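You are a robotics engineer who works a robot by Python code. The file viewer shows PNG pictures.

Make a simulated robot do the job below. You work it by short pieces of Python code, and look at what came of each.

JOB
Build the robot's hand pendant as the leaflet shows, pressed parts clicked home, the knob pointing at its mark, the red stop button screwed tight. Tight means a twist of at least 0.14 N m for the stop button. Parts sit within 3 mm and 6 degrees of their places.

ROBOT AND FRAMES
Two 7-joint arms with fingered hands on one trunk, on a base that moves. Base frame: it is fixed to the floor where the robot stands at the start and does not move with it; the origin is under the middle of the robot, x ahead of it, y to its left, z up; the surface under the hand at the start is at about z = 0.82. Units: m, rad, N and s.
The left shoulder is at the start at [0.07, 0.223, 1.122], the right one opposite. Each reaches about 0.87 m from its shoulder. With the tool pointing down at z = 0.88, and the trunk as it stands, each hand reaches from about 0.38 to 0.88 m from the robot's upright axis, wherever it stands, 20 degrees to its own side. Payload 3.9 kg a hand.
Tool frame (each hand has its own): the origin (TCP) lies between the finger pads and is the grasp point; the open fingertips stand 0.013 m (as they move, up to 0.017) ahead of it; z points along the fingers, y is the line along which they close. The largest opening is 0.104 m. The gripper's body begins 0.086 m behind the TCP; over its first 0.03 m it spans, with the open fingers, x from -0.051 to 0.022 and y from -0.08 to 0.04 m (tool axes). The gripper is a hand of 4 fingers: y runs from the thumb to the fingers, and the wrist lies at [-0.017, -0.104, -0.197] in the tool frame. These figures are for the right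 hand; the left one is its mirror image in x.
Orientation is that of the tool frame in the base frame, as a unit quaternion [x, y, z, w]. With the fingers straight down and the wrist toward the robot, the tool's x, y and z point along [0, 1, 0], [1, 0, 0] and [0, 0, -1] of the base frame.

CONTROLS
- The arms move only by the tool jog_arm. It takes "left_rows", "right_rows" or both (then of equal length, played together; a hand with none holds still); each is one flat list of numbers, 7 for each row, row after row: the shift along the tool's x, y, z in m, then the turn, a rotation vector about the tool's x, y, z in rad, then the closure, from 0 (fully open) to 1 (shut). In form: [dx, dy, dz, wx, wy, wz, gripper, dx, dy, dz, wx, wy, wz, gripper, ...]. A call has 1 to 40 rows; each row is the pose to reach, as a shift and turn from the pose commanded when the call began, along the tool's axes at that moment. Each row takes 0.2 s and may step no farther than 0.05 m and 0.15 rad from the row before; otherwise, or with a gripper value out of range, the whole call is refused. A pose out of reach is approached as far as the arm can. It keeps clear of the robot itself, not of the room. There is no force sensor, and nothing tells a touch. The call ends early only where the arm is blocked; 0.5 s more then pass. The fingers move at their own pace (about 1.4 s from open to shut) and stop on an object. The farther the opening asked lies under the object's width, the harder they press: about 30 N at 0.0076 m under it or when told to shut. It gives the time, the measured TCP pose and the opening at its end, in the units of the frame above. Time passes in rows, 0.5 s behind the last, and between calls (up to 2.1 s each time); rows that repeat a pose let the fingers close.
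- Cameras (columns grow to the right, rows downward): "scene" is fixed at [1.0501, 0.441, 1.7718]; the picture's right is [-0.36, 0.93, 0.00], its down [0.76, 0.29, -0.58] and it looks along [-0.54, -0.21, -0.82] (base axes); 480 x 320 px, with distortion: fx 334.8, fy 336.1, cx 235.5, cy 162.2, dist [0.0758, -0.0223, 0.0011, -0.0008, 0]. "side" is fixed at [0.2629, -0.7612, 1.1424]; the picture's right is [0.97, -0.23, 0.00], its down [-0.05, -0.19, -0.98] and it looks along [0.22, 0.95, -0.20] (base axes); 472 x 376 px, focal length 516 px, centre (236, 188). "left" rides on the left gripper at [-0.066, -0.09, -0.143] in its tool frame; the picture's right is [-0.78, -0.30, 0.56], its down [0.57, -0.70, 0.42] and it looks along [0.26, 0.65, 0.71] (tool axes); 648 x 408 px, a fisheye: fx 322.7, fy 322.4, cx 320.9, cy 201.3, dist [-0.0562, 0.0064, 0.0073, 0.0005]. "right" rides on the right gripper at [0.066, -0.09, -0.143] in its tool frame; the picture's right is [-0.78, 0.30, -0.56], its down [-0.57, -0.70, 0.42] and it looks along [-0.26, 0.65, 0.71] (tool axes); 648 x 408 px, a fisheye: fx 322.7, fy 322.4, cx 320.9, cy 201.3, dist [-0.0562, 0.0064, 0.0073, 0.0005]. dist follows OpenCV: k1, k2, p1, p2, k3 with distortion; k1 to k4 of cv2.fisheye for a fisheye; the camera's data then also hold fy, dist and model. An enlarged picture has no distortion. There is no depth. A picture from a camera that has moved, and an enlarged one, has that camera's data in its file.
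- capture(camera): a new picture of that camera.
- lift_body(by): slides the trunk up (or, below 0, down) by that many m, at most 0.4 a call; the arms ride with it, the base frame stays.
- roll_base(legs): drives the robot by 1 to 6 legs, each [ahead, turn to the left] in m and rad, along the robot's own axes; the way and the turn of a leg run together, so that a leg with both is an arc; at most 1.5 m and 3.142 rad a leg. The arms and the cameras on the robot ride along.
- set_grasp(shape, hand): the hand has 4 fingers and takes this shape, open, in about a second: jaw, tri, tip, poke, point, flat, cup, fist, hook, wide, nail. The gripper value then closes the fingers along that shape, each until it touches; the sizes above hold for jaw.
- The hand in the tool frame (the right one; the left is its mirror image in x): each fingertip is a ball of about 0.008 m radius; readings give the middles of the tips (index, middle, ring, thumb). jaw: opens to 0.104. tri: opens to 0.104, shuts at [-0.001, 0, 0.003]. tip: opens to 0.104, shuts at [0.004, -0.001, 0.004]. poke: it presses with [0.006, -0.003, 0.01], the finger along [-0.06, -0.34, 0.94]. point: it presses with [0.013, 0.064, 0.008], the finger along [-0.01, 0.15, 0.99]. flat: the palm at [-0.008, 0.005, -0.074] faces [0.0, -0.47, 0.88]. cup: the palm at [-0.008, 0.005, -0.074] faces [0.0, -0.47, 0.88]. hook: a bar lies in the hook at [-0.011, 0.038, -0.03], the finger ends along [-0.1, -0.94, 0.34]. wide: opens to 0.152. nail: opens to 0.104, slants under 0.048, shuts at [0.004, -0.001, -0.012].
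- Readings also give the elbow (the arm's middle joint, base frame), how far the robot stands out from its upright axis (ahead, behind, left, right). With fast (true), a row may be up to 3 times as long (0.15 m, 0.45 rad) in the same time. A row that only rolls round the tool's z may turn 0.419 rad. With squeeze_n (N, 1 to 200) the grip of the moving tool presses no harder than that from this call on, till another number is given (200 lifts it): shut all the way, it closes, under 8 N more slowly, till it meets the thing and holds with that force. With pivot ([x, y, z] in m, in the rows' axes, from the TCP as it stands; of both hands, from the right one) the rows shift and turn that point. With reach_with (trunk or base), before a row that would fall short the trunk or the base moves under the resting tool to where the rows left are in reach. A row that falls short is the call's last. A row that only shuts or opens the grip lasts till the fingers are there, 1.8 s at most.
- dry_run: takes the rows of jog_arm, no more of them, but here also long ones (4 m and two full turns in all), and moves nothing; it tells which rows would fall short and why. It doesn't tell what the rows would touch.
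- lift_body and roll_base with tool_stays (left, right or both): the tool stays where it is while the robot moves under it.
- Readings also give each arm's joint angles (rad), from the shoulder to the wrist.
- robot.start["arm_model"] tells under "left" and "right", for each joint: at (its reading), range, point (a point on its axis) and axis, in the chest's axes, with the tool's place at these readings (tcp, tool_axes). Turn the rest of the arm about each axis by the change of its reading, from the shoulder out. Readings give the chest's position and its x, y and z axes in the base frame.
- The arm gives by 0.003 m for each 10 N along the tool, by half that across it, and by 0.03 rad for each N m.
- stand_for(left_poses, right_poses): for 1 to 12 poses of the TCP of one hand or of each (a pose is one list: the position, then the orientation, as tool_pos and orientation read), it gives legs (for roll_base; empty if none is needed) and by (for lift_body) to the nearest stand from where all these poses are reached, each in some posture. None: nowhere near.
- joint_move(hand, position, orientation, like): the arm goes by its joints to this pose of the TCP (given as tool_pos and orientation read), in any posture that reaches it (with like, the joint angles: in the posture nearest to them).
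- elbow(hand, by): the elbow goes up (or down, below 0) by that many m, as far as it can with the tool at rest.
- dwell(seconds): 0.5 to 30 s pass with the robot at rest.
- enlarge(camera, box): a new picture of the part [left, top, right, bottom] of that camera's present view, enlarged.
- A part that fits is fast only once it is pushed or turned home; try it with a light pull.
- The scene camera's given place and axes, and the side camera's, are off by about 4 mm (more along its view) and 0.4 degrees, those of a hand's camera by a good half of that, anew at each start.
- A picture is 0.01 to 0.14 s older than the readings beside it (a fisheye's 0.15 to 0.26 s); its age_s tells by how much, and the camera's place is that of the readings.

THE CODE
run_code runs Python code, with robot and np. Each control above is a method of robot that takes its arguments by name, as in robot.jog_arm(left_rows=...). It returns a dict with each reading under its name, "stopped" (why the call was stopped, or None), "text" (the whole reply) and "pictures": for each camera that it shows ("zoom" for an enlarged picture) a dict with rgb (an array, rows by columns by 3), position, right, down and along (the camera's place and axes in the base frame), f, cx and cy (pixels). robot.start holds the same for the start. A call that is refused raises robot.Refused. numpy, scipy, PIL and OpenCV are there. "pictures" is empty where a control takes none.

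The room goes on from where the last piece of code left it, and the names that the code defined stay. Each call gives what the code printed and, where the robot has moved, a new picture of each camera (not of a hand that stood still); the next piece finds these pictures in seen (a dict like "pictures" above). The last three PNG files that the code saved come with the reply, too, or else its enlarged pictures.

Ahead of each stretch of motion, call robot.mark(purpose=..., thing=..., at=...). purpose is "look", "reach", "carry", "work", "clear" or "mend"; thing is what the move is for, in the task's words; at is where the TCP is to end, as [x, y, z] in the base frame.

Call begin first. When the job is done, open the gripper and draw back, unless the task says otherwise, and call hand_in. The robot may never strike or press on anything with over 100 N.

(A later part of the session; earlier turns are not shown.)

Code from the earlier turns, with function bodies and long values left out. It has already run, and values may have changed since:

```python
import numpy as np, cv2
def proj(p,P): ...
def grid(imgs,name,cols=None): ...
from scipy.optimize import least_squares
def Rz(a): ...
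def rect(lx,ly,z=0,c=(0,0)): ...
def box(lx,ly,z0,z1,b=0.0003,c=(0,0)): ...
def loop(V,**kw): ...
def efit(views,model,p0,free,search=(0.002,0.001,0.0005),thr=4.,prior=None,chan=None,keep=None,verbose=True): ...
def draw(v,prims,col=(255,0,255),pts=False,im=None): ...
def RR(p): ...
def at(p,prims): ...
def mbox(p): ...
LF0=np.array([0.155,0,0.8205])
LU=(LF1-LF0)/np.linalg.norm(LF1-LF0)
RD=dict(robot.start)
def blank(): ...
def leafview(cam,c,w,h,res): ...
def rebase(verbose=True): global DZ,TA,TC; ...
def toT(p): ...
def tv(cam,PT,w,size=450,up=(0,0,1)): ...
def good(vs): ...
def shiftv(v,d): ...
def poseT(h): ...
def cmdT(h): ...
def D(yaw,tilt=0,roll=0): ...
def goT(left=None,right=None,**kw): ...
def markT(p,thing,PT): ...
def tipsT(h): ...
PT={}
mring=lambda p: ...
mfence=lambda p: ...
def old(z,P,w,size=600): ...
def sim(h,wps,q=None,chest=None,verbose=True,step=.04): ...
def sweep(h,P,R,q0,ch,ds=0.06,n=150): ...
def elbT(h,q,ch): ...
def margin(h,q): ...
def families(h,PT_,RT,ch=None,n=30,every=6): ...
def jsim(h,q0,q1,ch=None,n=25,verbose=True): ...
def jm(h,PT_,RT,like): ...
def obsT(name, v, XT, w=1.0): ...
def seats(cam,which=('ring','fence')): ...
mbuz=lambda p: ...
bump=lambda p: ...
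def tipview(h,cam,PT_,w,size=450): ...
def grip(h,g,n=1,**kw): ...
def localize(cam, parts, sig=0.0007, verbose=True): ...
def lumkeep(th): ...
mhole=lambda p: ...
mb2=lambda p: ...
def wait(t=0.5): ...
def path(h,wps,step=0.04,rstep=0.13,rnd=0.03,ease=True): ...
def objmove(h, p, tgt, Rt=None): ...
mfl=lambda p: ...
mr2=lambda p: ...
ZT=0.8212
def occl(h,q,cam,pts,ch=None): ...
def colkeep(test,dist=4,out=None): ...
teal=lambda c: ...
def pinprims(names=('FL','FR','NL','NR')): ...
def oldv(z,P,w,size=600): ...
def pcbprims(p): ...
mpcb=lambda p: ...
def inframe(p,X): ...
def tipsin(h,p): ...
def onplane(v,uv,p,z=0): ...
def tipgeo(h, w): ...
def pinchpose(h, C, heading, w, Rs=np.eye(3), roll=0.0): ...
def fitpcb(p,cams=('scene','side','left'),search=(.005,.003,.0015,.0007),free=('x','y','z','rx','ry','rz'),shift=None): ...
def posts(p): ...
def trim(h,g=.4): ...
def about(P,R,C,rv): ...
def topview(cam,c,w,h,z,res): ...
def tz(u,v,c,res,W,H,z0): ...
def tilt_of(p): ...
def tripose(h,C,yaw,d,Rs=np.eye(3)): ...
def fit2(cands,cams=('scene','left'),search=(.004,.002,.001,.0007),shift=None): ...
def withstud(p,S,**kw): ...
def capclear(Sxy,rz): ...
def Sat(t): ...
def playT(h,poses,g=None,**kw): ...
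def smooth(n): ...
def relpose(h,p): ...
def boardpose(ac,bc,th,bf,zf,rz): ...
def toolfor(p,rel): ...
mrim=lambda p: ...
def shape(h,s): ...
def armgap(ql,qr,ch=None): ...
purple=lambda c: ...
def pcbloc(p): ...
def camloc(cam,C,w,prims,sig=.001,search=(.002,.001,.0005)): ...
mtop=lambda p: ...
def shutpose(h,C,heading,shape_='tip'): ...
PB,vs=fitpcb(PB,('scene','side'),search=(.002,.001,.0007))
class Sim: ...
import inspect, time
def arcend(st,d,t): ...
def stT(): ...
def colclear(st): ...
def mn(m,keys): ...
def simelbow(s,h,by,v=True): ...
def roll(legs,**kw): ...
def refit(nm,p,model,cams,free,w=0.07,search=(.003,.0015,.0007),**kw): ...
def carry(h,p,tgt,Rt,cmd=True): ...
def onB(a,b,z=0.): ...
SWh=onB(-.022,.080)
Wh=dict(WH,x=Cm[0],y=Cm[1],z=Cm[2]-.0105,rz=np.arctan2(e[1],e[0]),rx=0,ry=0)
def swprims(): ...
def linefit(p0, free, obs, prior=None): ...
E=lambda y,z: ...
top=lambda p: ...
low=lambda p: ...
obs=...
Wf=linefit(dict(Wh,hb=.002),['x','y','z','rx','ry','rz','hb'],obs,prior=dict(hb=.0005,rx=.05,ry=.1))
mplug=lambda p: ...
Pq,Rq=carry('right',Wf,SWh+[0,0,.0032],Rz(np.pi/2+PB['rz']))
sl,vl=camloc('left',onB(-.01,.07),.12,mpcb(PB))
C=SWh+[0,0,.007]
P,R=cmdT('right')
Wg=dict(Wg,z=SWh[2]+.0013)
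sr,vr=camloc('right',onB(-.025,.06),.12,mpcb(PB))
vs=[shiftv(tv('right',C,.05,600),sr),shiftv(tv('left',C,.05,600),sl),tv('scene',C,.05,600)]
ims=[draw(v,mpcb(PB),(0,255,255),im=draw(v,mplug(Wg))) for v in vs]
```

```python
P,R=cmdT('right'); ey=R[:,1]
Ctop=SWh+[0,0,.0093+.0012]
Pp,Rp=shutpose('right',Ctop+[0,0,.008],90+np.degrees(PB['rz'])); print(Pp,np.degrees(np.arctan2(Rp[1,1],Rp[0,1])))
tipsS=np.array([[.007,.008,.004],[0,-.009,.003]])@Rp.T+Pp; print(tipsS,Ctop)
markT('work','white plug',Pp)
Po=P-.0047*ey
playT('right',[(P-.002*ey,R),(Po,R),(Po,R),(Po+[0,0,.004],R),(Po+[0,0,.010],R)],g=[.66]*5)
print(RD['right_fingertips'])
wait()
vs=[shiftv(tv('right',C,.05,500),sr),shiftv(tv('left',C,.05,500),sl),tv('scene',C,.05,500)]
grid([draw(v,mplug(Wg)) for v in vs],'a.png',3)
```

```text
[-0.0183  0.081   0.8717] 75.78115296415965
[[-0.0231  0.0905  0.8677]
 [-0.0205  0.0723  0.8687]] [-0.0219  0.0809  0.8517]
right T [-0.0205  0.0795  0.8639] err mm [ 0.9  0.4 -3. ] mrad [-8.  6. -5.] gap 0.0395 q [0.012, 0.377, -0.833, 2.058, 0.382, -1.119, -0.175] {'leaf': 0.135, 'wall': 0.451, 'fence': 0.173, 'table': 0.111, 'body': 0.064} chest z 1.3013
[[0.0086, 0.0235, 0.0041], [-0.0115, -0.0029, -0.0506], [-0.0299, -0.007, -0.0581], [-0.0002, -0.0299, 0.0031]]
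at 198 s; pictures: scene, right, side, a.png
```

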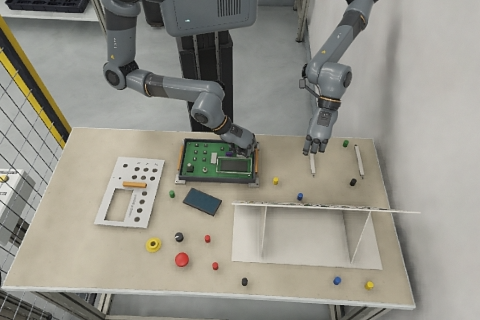

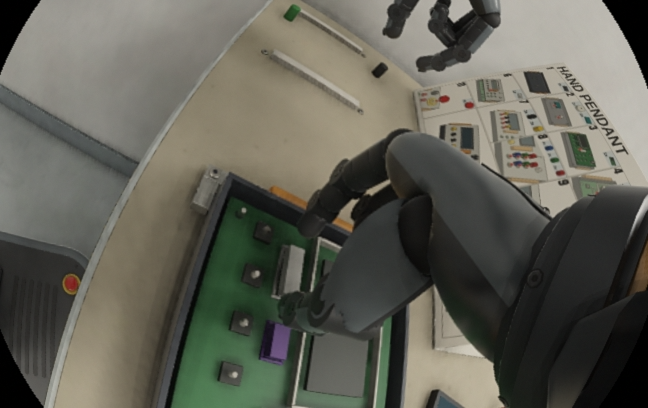

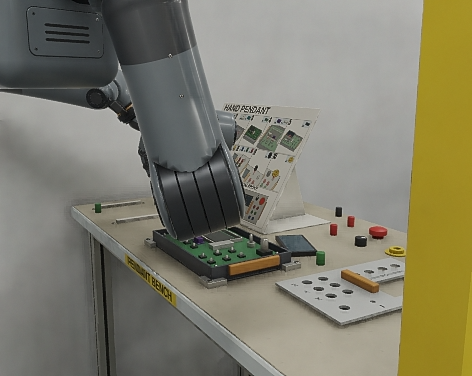

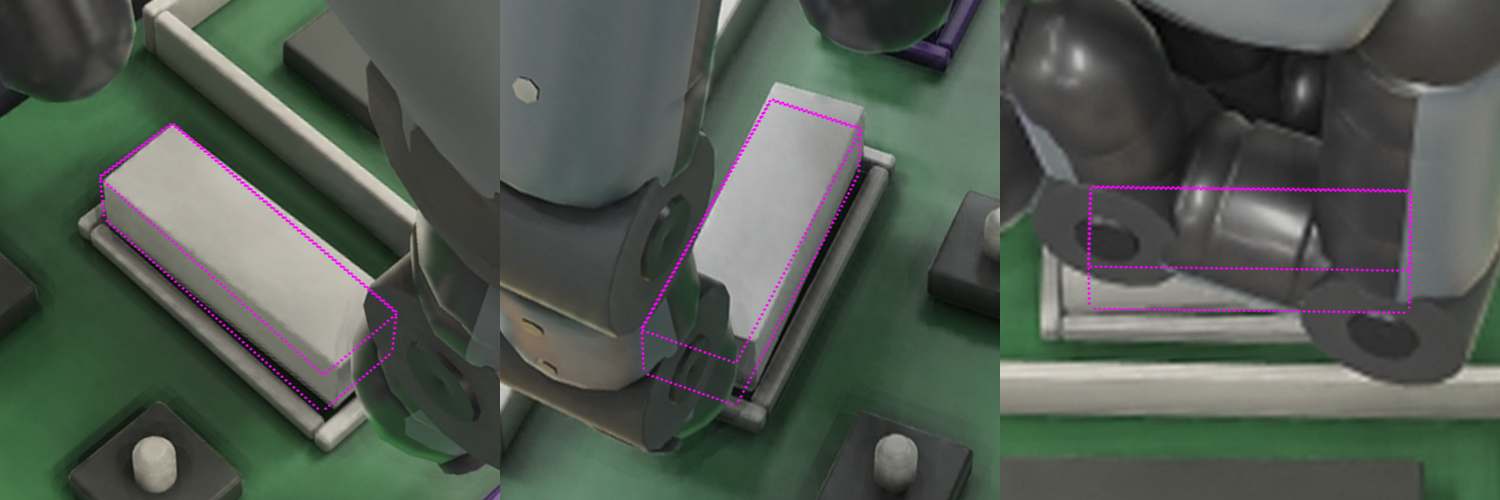

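```python
PBn,vv=fitpcb(PB,cams=('scene','side'))[:2]
PBo=PB; PB=PBn
SWh=onB(-.022,.080); Wg=dict(Wg,x=SWh[0],y=SWh[1],z=SWh[2]+.0013,rz=np.pi/2+PB['rz']); C=SWh+[0,0,.007]
sr,vr=camloc('right',onB(-.025,.06),.12,mpcb(PB)); sl,vl=camloc('left',onB(-.01,.07),.12,mpcb(PB))
vs=[shiftv(tv('right',C,.05,500),sr),shiftv(tv('left',C,.05,500),sl),tv('scene',C,.05,500)]
v2=[tv('scene',onB(0,-.06),.2,500),tv('side',onB(0,-.06),.2,500),tv('scene',onB(.04,.06),.2,500)]
grid([draw(v,mpcb(PB),(0,255,255),im=draw(v,mplug(Wg))) for v in vs]+[draw(v,mpcb(PB),(0,255,255)) for v in v2],'a.png',3)
```

```text
{'x': -0.0003, 'y': -0.0015, 'z': 0.841, 'rx': 0.0014, 'ry': 0.0018, 'rz': -0.0011} ['scene n=793 med=0.10', 'scene n=1241 med=0.11', 'side n=532 med=0.17']
{'x': -0.0009, 'y': 0.0008, 'z': 0.0007} ['right n=923 med=0.10']
shift [ 0.91 -0.82 -0.7 ] tool [-1.05 -0.65  0.68]
{'x': -0.0004, 'y': 0.0007, 'z': 0.0006} ['left n=823 med=0.17']
shift [ 0.4  -0.7  -0.59] tool [-0.57  0.57  0.59]
at 198 s; pictures: a.png
```

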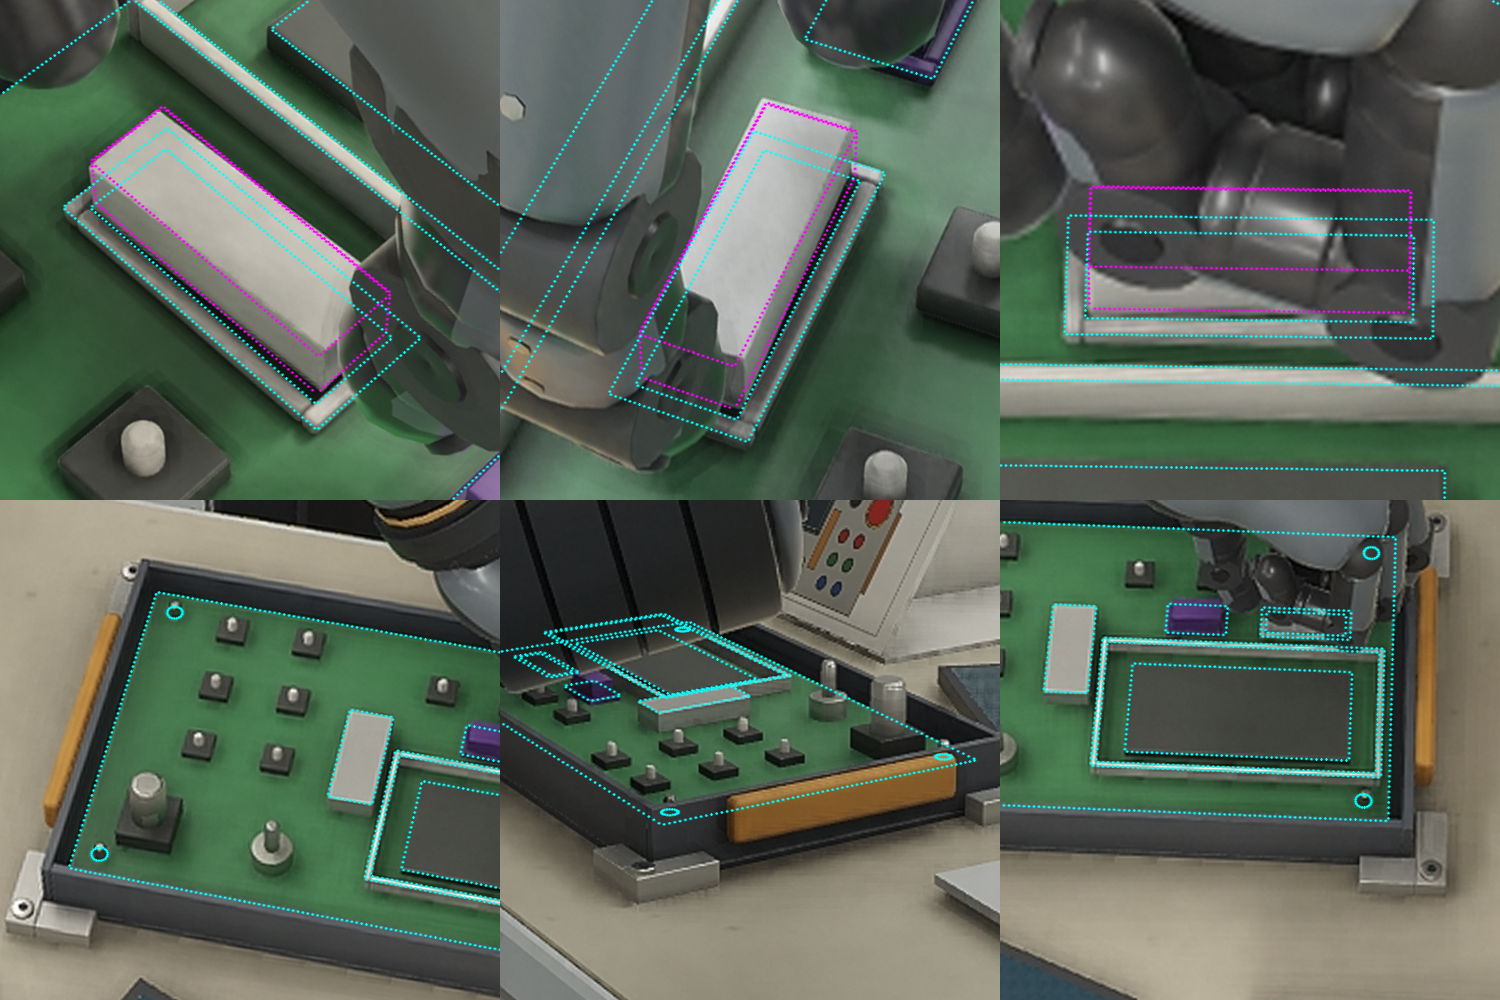

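```python
Ctop=SWh+[0,0,.0093]
Pp,Rp=shutpose('right',Ctop,90+np.degrees(PB['rz'])); Pp=Pp+[.0003,0,0]; print(Pp)
markT('work','white plug',Pp)
up=Pp+[0,0,.007]
playT('right',[(up,Rp)]*3+[(Pp+[0,0,z],Rp) for z in(.004,.001,-.002,-.005,-.008,-.008)],g=[1.]*9,squeeze_n=4)
print(tipsT('right').round(4),RD['right_fingertips'])
vs=[shiftv(tv('right',C,.05,500),sr),shiftv(tv('left',C,.05,500),sl),tv('scene',C,.05,500)]
Wg=dict(Wg,z=SWh[2])
grid([draw(v,mplug(Wg)) for v in vs],'a.png',3)
```

```text
[-0.0183  0.0787  0.8625]
right T [-0.0156  0.0781  0.8611] err mm [ 2.7 -0.5  6.6] mrad [10. -1. -2.] gap 0.0146 q [0.0, 0.356, -0.836, 2.039, 0.318, -1.114, -0.124] {'leaf': 0.13, 'wall': 0.448, 'fence': 0.179, 'table': 0.113, 'body': 0.062} chest z 1.3029
[[-0.0193  0.0937  0.8572]
 [-0.0054  0.0718  0.9141]
 [ 0.0112  0.0646  0.921 ]
 [-0.0195  0.0641  0.8572]] [[0.0074, 0.0141, 0.0041], [-0.0114, -0.0031, -0.0531], [-0.0292, -0.006, -0.06], [0.0003, -0.0146, 0.0037]]
at 200 s; pictures: scene, right, side, a.png
```

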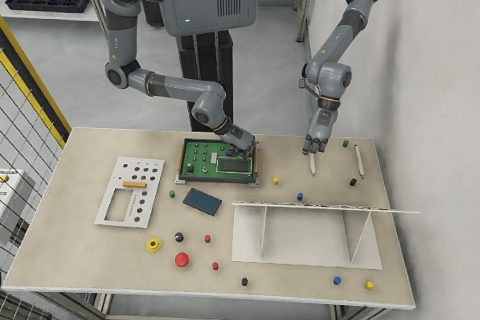

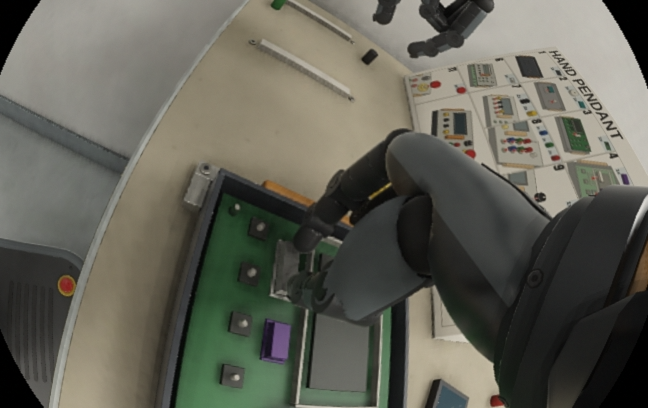

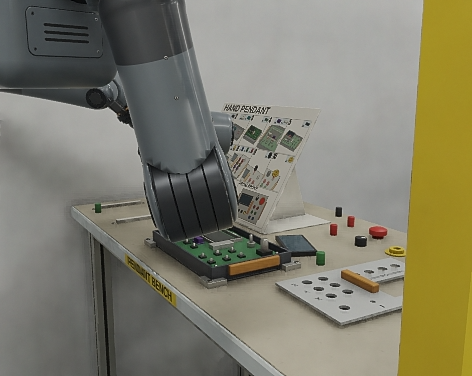

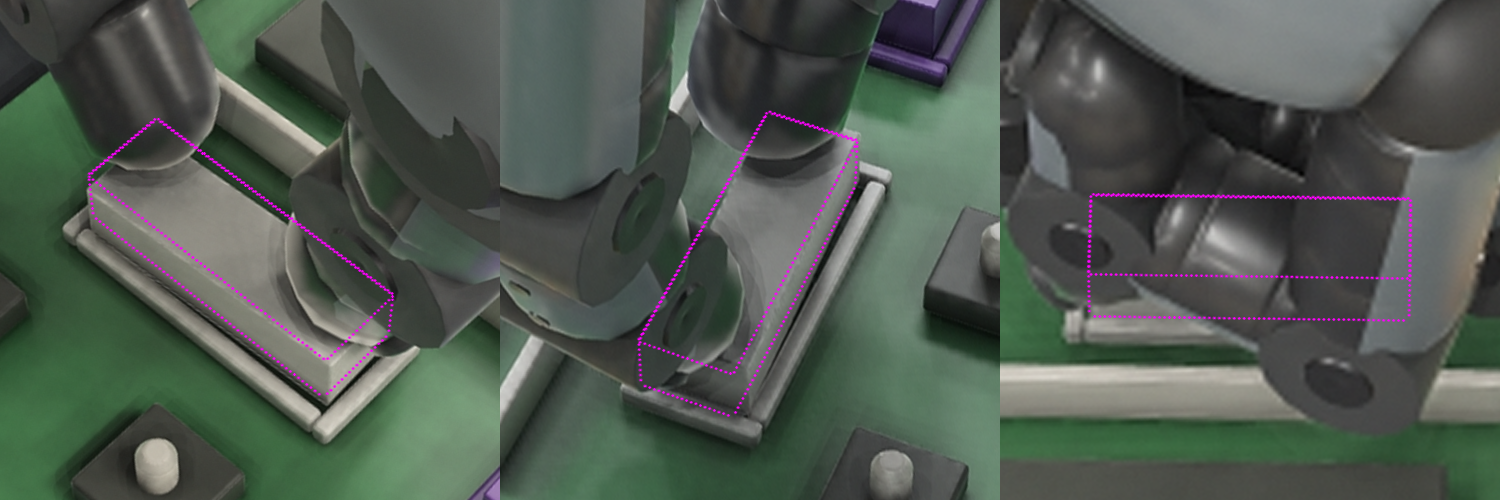

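```python
Pg,Rg=pinchpose('right',SWh+[0,0,.0103],90+np.degrees(PB['rz']),.032); Pg=Pg+[-.0003,0,0]; print(Pg)
markT('work','white plug',Pg)
playT('right',[(Pp+[0,0,-.002],Rp),(Pp+[0,0,.004],Rp),(Pg+[0,0,.012],Rg),(Pg+[0,0,.012],Rg),(Pg+[0,0,.007],Rg),(Pg+[0,0,.002],Rg),(Pg,Rg)],g=[1,.85,.645,.645,.645,.645,.645],quiet=True)
print(tipsin('right',Wg))
grip('right',1.0,squeeze_n=2.5)
wait(); print(tipsin('right',Wg))
def plugviews(C=C,w=.05): return [shiftv(tv('left',C,w,500),sl),tv('scene',C,w,500),shiftv(tv('right',C,w,500),sr)]
A_=plugviews()
grid([draw(v,mpcb(PB),(0,255,255),im=draw(v,mplug(Wg))) for v in A_],'a.png',3)
```

```text
[-0.0186  0.078   0.8547]
[[ 27.   -0.6  10.1]
 [ -6.4 -14.1  59.1]
 [-14.7 -31.9  67.4]
 [-25.2   0.6   8.7]]
right gap 0.0317 [[9.0, 23.5, 4.0], [-11.3, -2.9, -48.3], [-30.2, -7.6, -56.7], [0.1, -21.9, 2.8]]
[[ 23.6  -0.5  10.5]
 [ -8.  -15.2  64.6]
 [-14.4 -33.4  71.2]
 [-22.6  -0.7  10.6]]
at 204 s; pictures: scene, right, side, a.png
```

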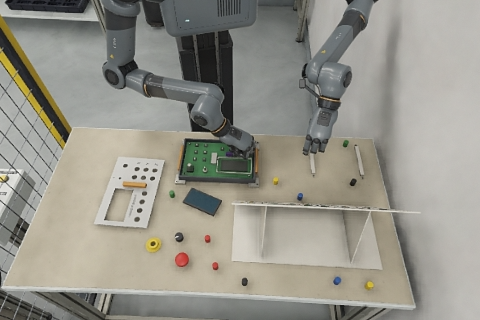

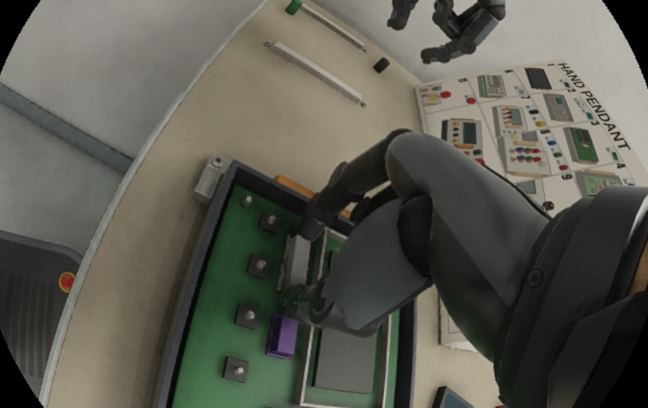

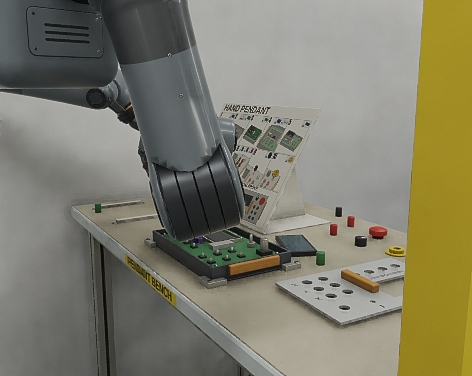

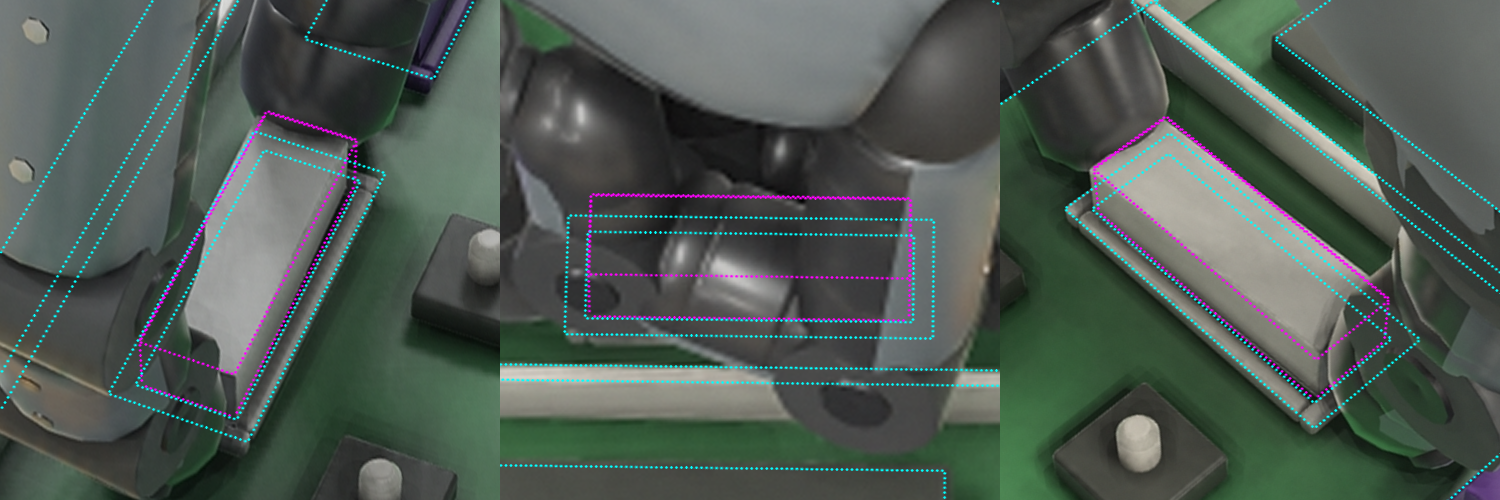

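```python
PB=fitpcb(PB,cams=('scene','side'))[0]
P,R=cmdT('right'); A_=plugviews()
goT(right=[(P+[0,0,.0035],R,None,.0012)]); wait()
B_=plugviews(); print(tipsin('right',Wg))
PBp=fitpcb(PB,cams=('scene','side'))[0]
grid([v['rgb'] for v in A_+B_],'a.png',3)
```

```text
{'x': -0.0003, 'y': -0.001, 'z': 0.8411, 'rx': 0.0007, 'ry': 0.0016, 'rz': -0.0012} ['scene n=767 med=0.11', 'scene n=1163 med=0.11', 'side n=543 med=0.18']
right T [-0.0165  0.0762  0.8574] err mm [ 2.1 -1.8 -0.8] mrad [ 0.  2. -2.] gap 0.0297 q [0.007, 0.386, -0.836, 2.037, 0.379, -1.08, -0.182] {'leaf': 0.13, 'wall': 0.451, 'fence': 0.172, 'table': 0.111, 'body': 0.067} chest z 1.3012
[[ 22.5  -1.3  12.9]
 [ -9.4 -16.1  67. ]
 [-15.8 -34.2  73.5]
 [-23.8  -1.4  12.9]]
{'x': 0.0004, 'y': -0.0008, 'z': 0.8413, 'rx': 0.0026, 'ry': 0.0019, 'rz': -0.0058} ['scene n=753 med=0.10', 'scene n=1103 med=0.10', 'side n=538 med=0.19']
at 206 s; pictures: scene, side, a.png
```

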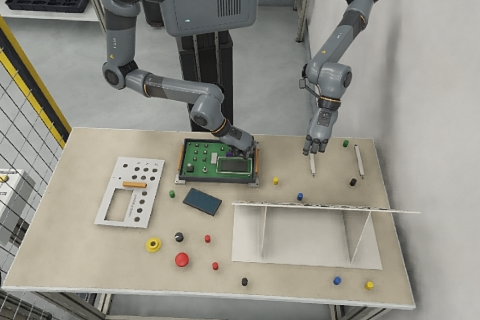

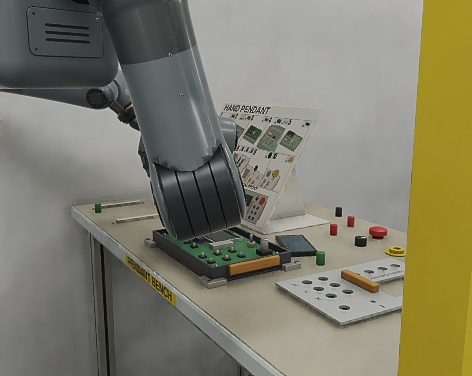

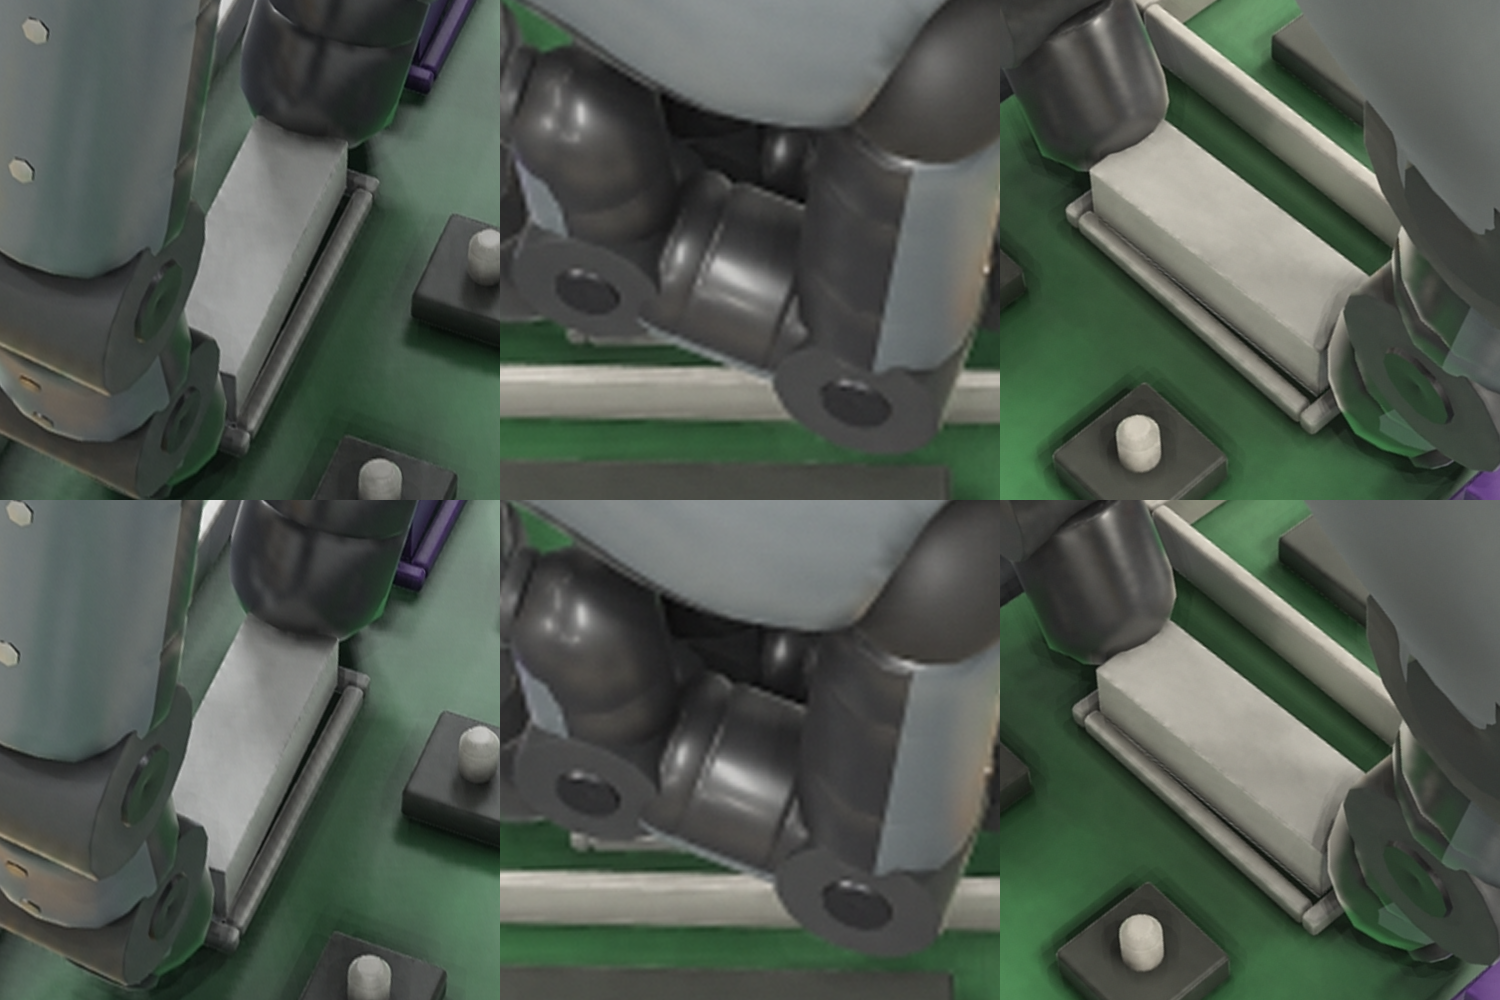

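```python
P,R=cmdT('right'); Pn=P+[-.0008,.0012,-.003]
playT('right',[(P+[-.0004,.0008,-.001],R),(P+[-.0008,.0012,-.002],R),(Pn,R),(Pn,R)],g=[1.]*4,quiet=True)
PBp=fitpcb(PB,cams=('scene','side'))[0]
# plan the next reach
DP=PT['disp']; yawD=np.degrees(DP['rz'])-90; GD=np.array([DP['x'],DP['y'],ZT+.0135])
s1=Sim(); m=s1.jog('right',[(Pn+[0,0,.045],R),((0.09,-0.30,0.93),D(10))]); ptsD=np.array([[.154,-.041,.83],[.024,.055,.85],[-.005,.0,.85],[.053,.11,.85]])
print(occl('right',s1.q['right'],'side',ptsD),occl('right',s1.q['right'],'scene',ptsD))
m=s1.jog('left',[(GD+[-.03,.04,.07],D(yawD)),(GD,D(yawD))]); print(m)
print(occl('left',s1.q['left'],'side',ptsD),occl('left',s1.q['left'],'scene',ptsD))
m=s1.jog('left',[(GD+[0,0,.06],D(yawD)),((.024,.055,.89),D(0)),((.024,.055,.859),D(0))]); print(m)
print(occl('left',s1.q['left'],'side',ptsD),occl('left',s1.q['left'],'scene',ptsD))
blank()
```

```text
{'x': 0.0003, 'y': -0.0002, 'z': 0.8411, 'rx': 0.0, 'ry': 0.0016, 'rz': -0.0037} ['scene n=750 med=0.10', 'scene n=1104 med=0.10', 'side n=549 med=0.20']
jog right q=[-0.58, 0.48, 0.07, 2.37, 0.31, -1.13, 0.3] elb=[-0.35 -0.41  1.08] {'r.body': 0.051, 'r.lim': 0.09}
[0.077, 0.028, 0.036, 0.02] [0.255, 0.33, 0.282, 0.378]
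jog left q=[0.62, 0.17, -1.17, 1.37, 0.26, -0.9, 0.65] elb=[-0.2   0.23  1.07] {'l.leaf': 0.033, 'r.lim': 0.14}
{'l.leaf': 0.033, 'l.wall': 0.078, 'l.fence': 0.486, 'l.table': 0.105, 'l.body': 0.074, 'l.lim': 0.29, 'r.leaf': 0.337, 'r.wall': 0.781, 'r.fence': 0.134, 'r.table': 0.189, 'r.body': 0.138, 'r.lim': 0.14, 'arms': 0.17, 'col': 0.263, 'err': 9}
[0.021, 0.093, 0.108, 0.078] [-0.017, 0.026, -0.024, 0.078]
jog left q=[0.22, 0.5, -1.13, 1.97, -0.14, -1.21, 1.02] elb=[-0.34  0.31  1.05] {'l.leaf': 0.047, 'r.lim': 0.14}
{'l.leaf': 0.047, 'l.wall': 0.206, 'l.fence': 0.486, 'l.table': 0.121, 'l.body': 0.072, 'l.lim': 0.46, 'r.leaf': 0.337, 'r.wall': 0.781, 'r.fence': 0.134, 'r.table': 0.189, 'r.body': 0.138, 'r.lim': 0.14, 'arms': 0.155, 'col': 0.263, 'err': 9}
[0.123, 0.02, 0.046, 0.017] [0.123, -0.002, 0.022, 0.012]
at 207 s; pictures: scene, side, a.png
```

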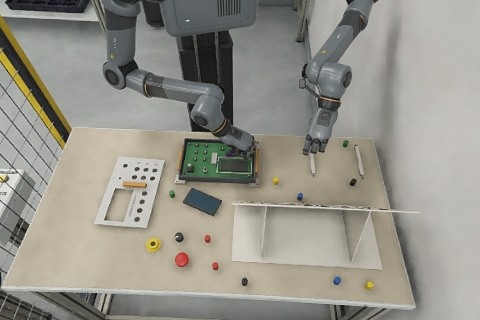

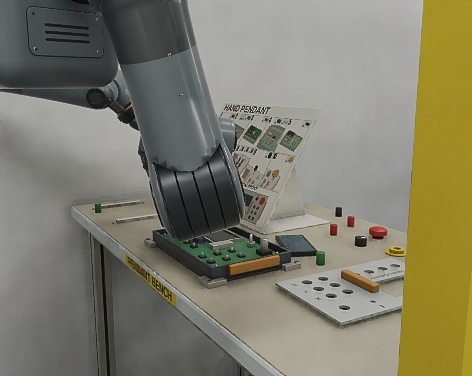

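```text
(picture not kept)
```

```python
PB=PBp
P,R=cmdT('right')
markT('clear','white plug',(0.10,-0.29,0.925))
playT('right',[(P,R),(P,R)],g=[.64,.64],quiet=True)
goT(right=[(P+[0,0,.012],R,None,.008),(P+[0,-.005,.05],R),((0.10,-0.29,0.925),D(5))])
wait()
PB=fitpcb(PB,cams=('scene','side'))[0]
ims=[]; C=(DP['x'],DP['y'],ZT+.005)
vs=[tv(c,C,.14,600) for c in('scene','side','right')]
DP=efit(vs,mbox,dict(DP,z=ZT),['x','y','rz','lx','ly','h'],search=(.002,.001,.0005))
ims=[draw(v,mbox(DP)) for v in vs]+[tv('side',(.125,-.085,ZT+.005),.06,600)['rgb'],tv('side',onB(-.022,.06,.005),.09,600)['rgb'],tv('scene',onB(-.022,.06,.005),.11,600)['rgb']]
grid(ims,'a.png',3)
```

```text
right T [ 0.1003 -0.2926  0.9262] err mm [ 0.3 -2.6  1.2] mrad [1. 8. 2.] gap 0.0363 q [-0.499, 0.41, 0.023, 2.327, 0.204, -1.192, 0.358] {'leaf': 0.329, 'wall': 0.781, 'fence': 0.145, 'table': 0.171, 'body': 0.125} chest z 1.3009
{'x': 0.0002, 'y': -0.0013, 'z': 0.8411, 'rx': 0.0014, 'ry': 0.0023, 'rz': -0.0011} ['scene n=740 med=0.09', 'scene n=1328 med=0.10', 'side n=879 med=0.19']
{'x': 0.155, 'y': -0.0408, 'rz': 1.1717, 'lx': 0.1098, 'ly': 0.0579, 'h': 0.0099} ['scene n=683 med=0.06', 'side n=358 med=0.06', 'right n=509 med=0.36']
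at 212 s; pictures: scene, right, side, a.png
```

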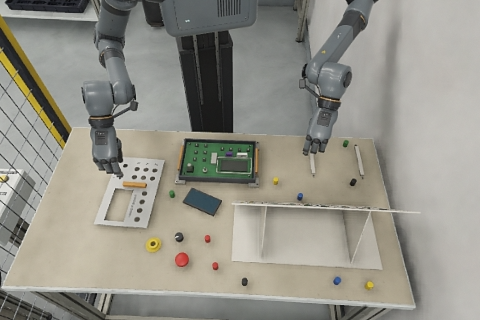

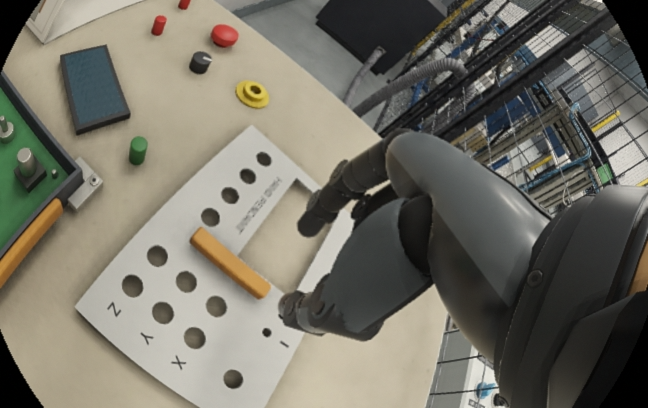

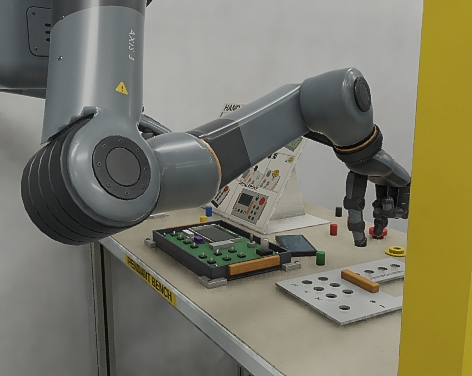

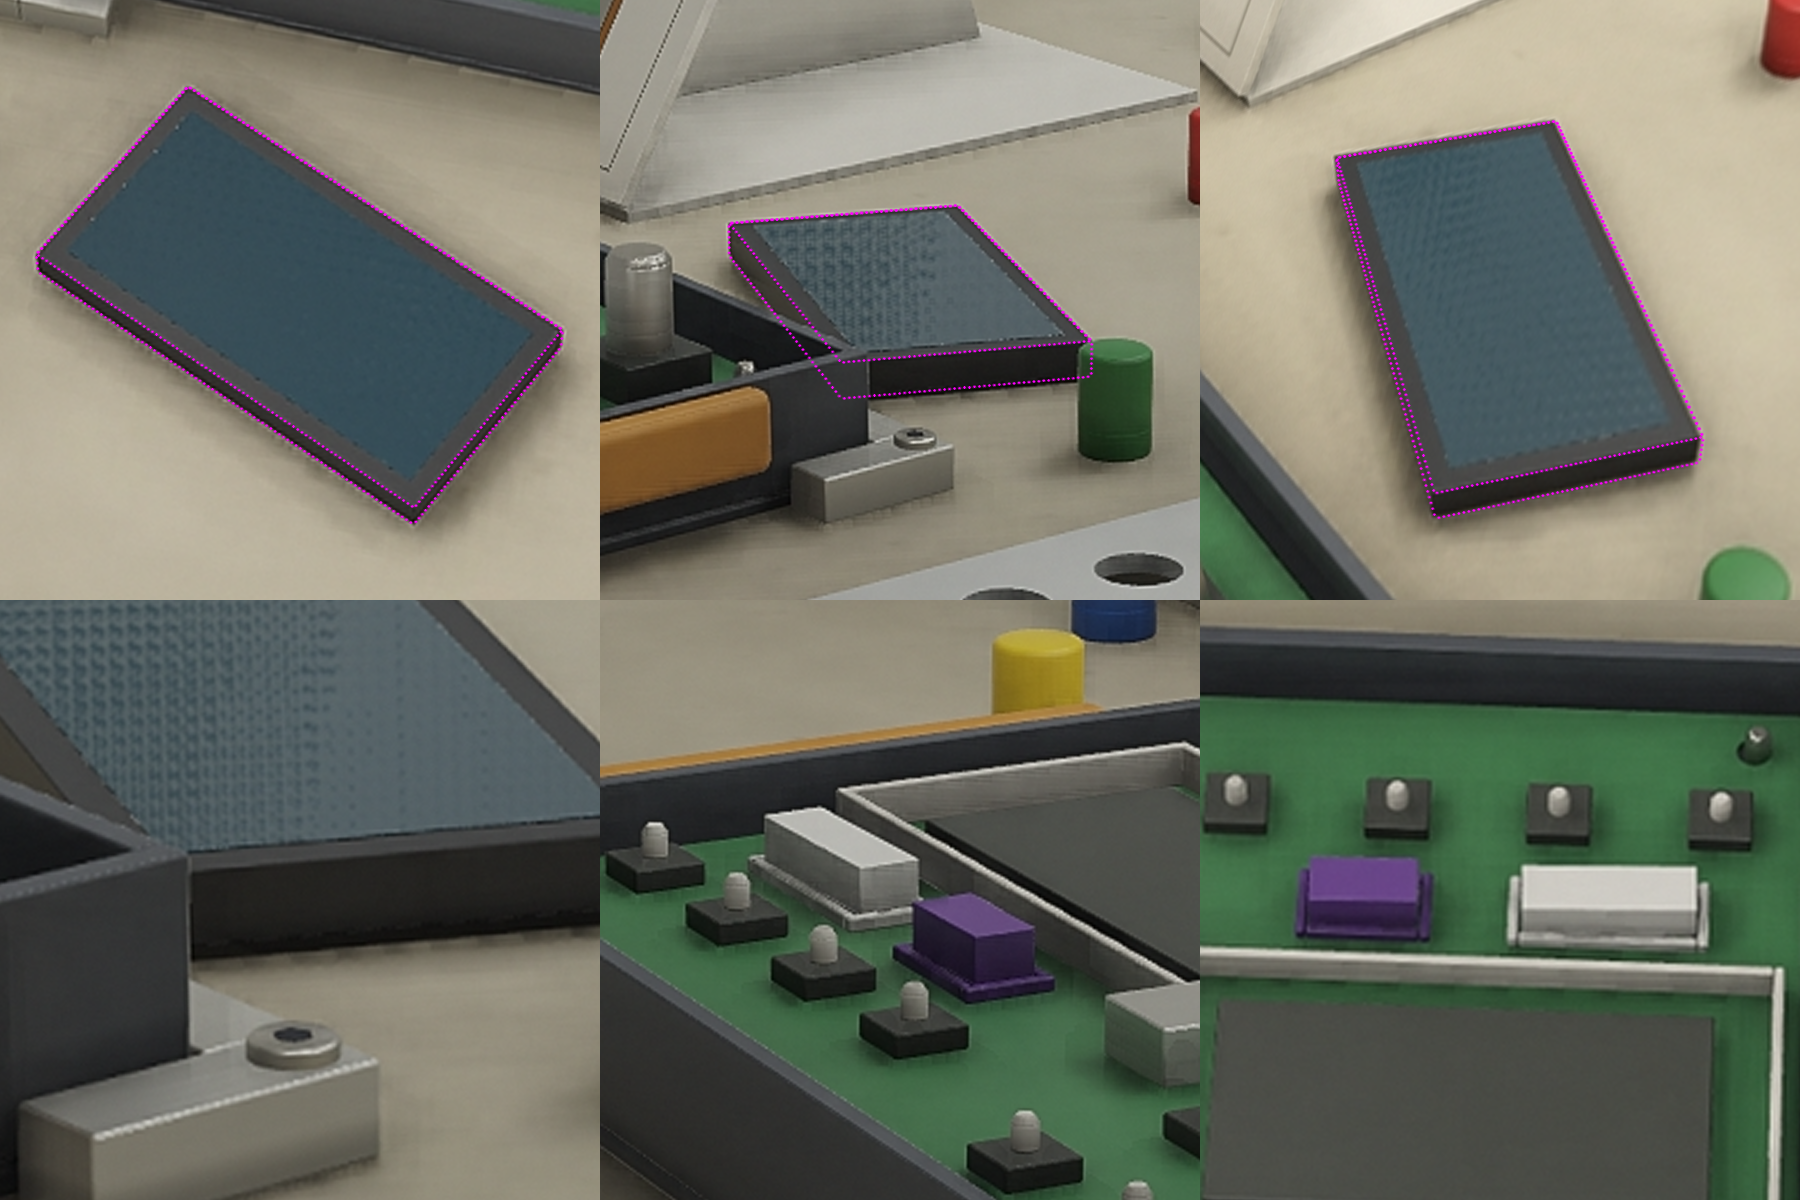

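```python
for nm,L,b in(('white',.032,.080),('purple',.020,.035)):
    c=onB(-.022,b); p=dict(x=c[0],y=c[1],z=c[2]+.0093,rz=np.pi/2+PB['rz'])
    vs=[tv(k,c+[0,0,.006],.05,400) for k in('scene','side')]
    q=efit(vs,lambda p: at(p,[loop(rect(L,.010))]),p,['x','y','z','rx','ry','rz'],search=(.001,.0005)); print(nm,'top above board',round((q['z']-c[2])*1e3,2))
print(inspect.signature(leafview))
ims=[]
for s_,b in((.20,.12),(.20,.20),(.125,.44),(.125,.36),(.125,.28),(.125,.20),(.125,.12),(.05,.44),(.05,.14)):
    X=LF0+LU*s_; X=np.array([X[0],b,X[2]]); ims.append(tv('left',X,.11,450)['rgb'])
grid(ims,'a.png',3)
```

```text
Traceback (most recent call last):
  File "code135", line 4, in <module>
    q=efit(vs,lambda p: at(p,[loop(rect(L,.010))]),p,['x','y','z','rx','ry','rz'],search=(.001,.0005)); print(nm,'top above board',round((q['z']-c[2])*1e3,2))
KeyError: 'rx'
at 212 s; pictures: 943_zoom.png, 944_zoom.png
```

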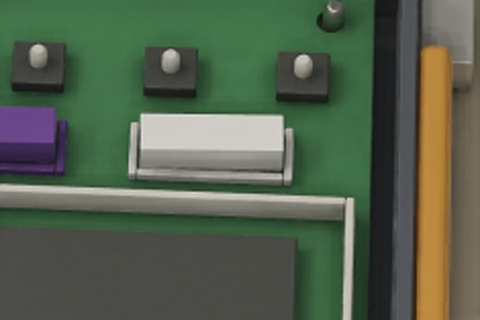

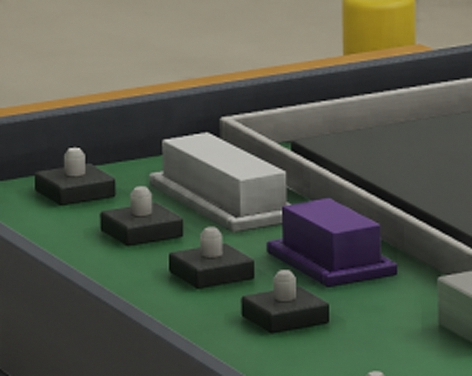

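```python
for nm,L,b in(('white',.032,.080),('purple',.020,.035)):
    c=onB(-.022,b); p=dict(x=c[0],y=c[1],z=c[2]+.0093,rz=np.pi/2+PB['rz'],rx=0,ry=0)
    vs=[tv(k,c+[0,0,.006],.05,400) for k in('scene','side')]
    q=efit(vs,lambda p: at(p,[loop(rect(L,.010))]),p,['x','y','z','rx','ry','rz'],search=(.001,.0005)); print(nm,'top above board',round((q['z']-c[2])*1e3,2))
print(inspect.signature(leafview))
ims=[]
for s_,b in((.21,.11),(.21,.19),(.135,.44),(.135,.36),(.135,.28),(.135,.19),(.135,.11),(.05,.44),(.05,.14)):
    X=LF0+LU*s_; X=np.array([X[0],b,X[2]]); ims.append(tv('left',X,.11,450)['rgb'])
grid(ims,'a.png',3)
```

```text
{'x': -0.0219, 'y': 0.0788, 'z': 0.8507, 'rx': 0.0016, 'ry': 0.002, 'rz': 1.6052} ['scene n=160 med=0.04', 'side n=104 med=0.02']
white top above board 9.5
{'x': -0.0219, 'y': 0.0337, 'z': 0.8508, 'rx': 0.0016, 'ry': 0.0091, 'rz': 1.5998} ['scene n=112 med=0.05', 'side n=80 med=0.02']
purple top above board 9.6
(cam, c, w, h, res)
at 212 s; pictures: a.png
```

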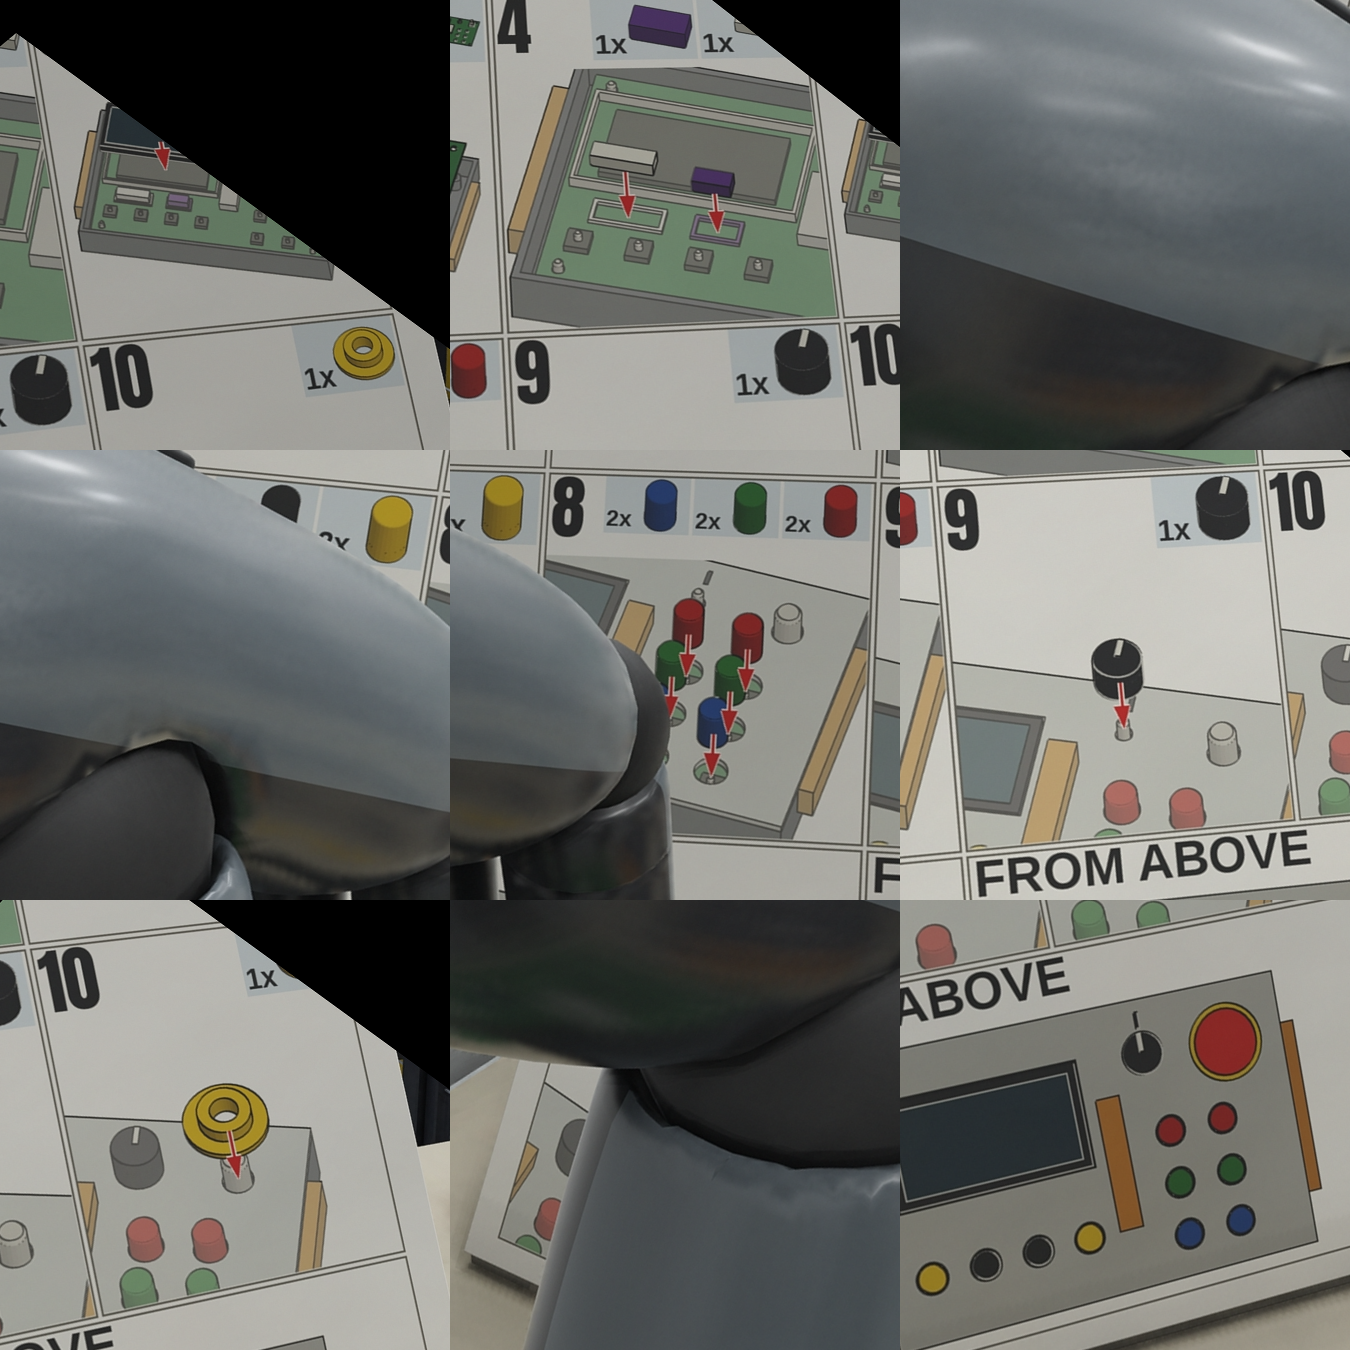

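```python
yawD=np.degrees(DP['rz'])-90; GD=np.array([DP['x'],DP['y'],ZT+.0155]); RDs=D(yawD)
wl=[((0.04,0.08,0.925),D(-18),.3),(GD+[-.02,.012,.055],RDs,.3),(GD+[0,0,.025],RDs,.3,.025),(GD,RDs,.3,.012)]
s1=Sim(); m=s1.jog('left',[w[:2] for w in wl]); print(m)
if m['l.leaf']>.04:
    markT('reach','display',GD)
    shape('left','tri')
    goT(left=wl); wait()
    print(tipsin('left',DP))
    C=(DP['x'],DP['y'],ZT+.008)
    grid([draw(v,mbox(DP)) for v in good([tv(c,C,.14,500) for c in('left','side','right')])],'a.png',3)
else: blank()
```

```text
jog left q=[0.62, 0.17, -1.16, 1.38, 0.26, -0.91, 0.65] elb=[-0.2   0.23  1.07] {'l.leaf': 0.047, 'r.lim': 0.19}
{'l.leaf': 0.047, 'l.wall': 0.077, 'l.fence': 0.485, 'l.table': 0.107, 'l.body': 0.074, 'l.lim': 0.26, 'r.leaf': 0.325, 'r.wall': 0.781, 'r.fence': 0.142, 'r.table': 0.168, 'r.body': 0.125, 'r.lim': 0.19, 'arms': 0.139, 'col': 0.263, 'err': 9}
left T [ 0.156  -0.0396  0.8369] err mm [1.  1.3 0.2] mrad [0. 0. 6.] gap 0.0714 q [0.614, 0.168, -1.154, 1.365, 0.248, -0.902, 0.648] {'leaf': 0.052, 'wall': 0.283, 'fence': 0.485, 'table': 0.106, 'body': 0.073} chest z 1.3018
[[ -9.1 -45.   10.8]
 [ 13.  -44.3  11.8]
 [ 31.2   6.4  68.7]
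 [  1.   44.4  11.9]]
at 216 s; pictures: scene, left, side, a.png
```

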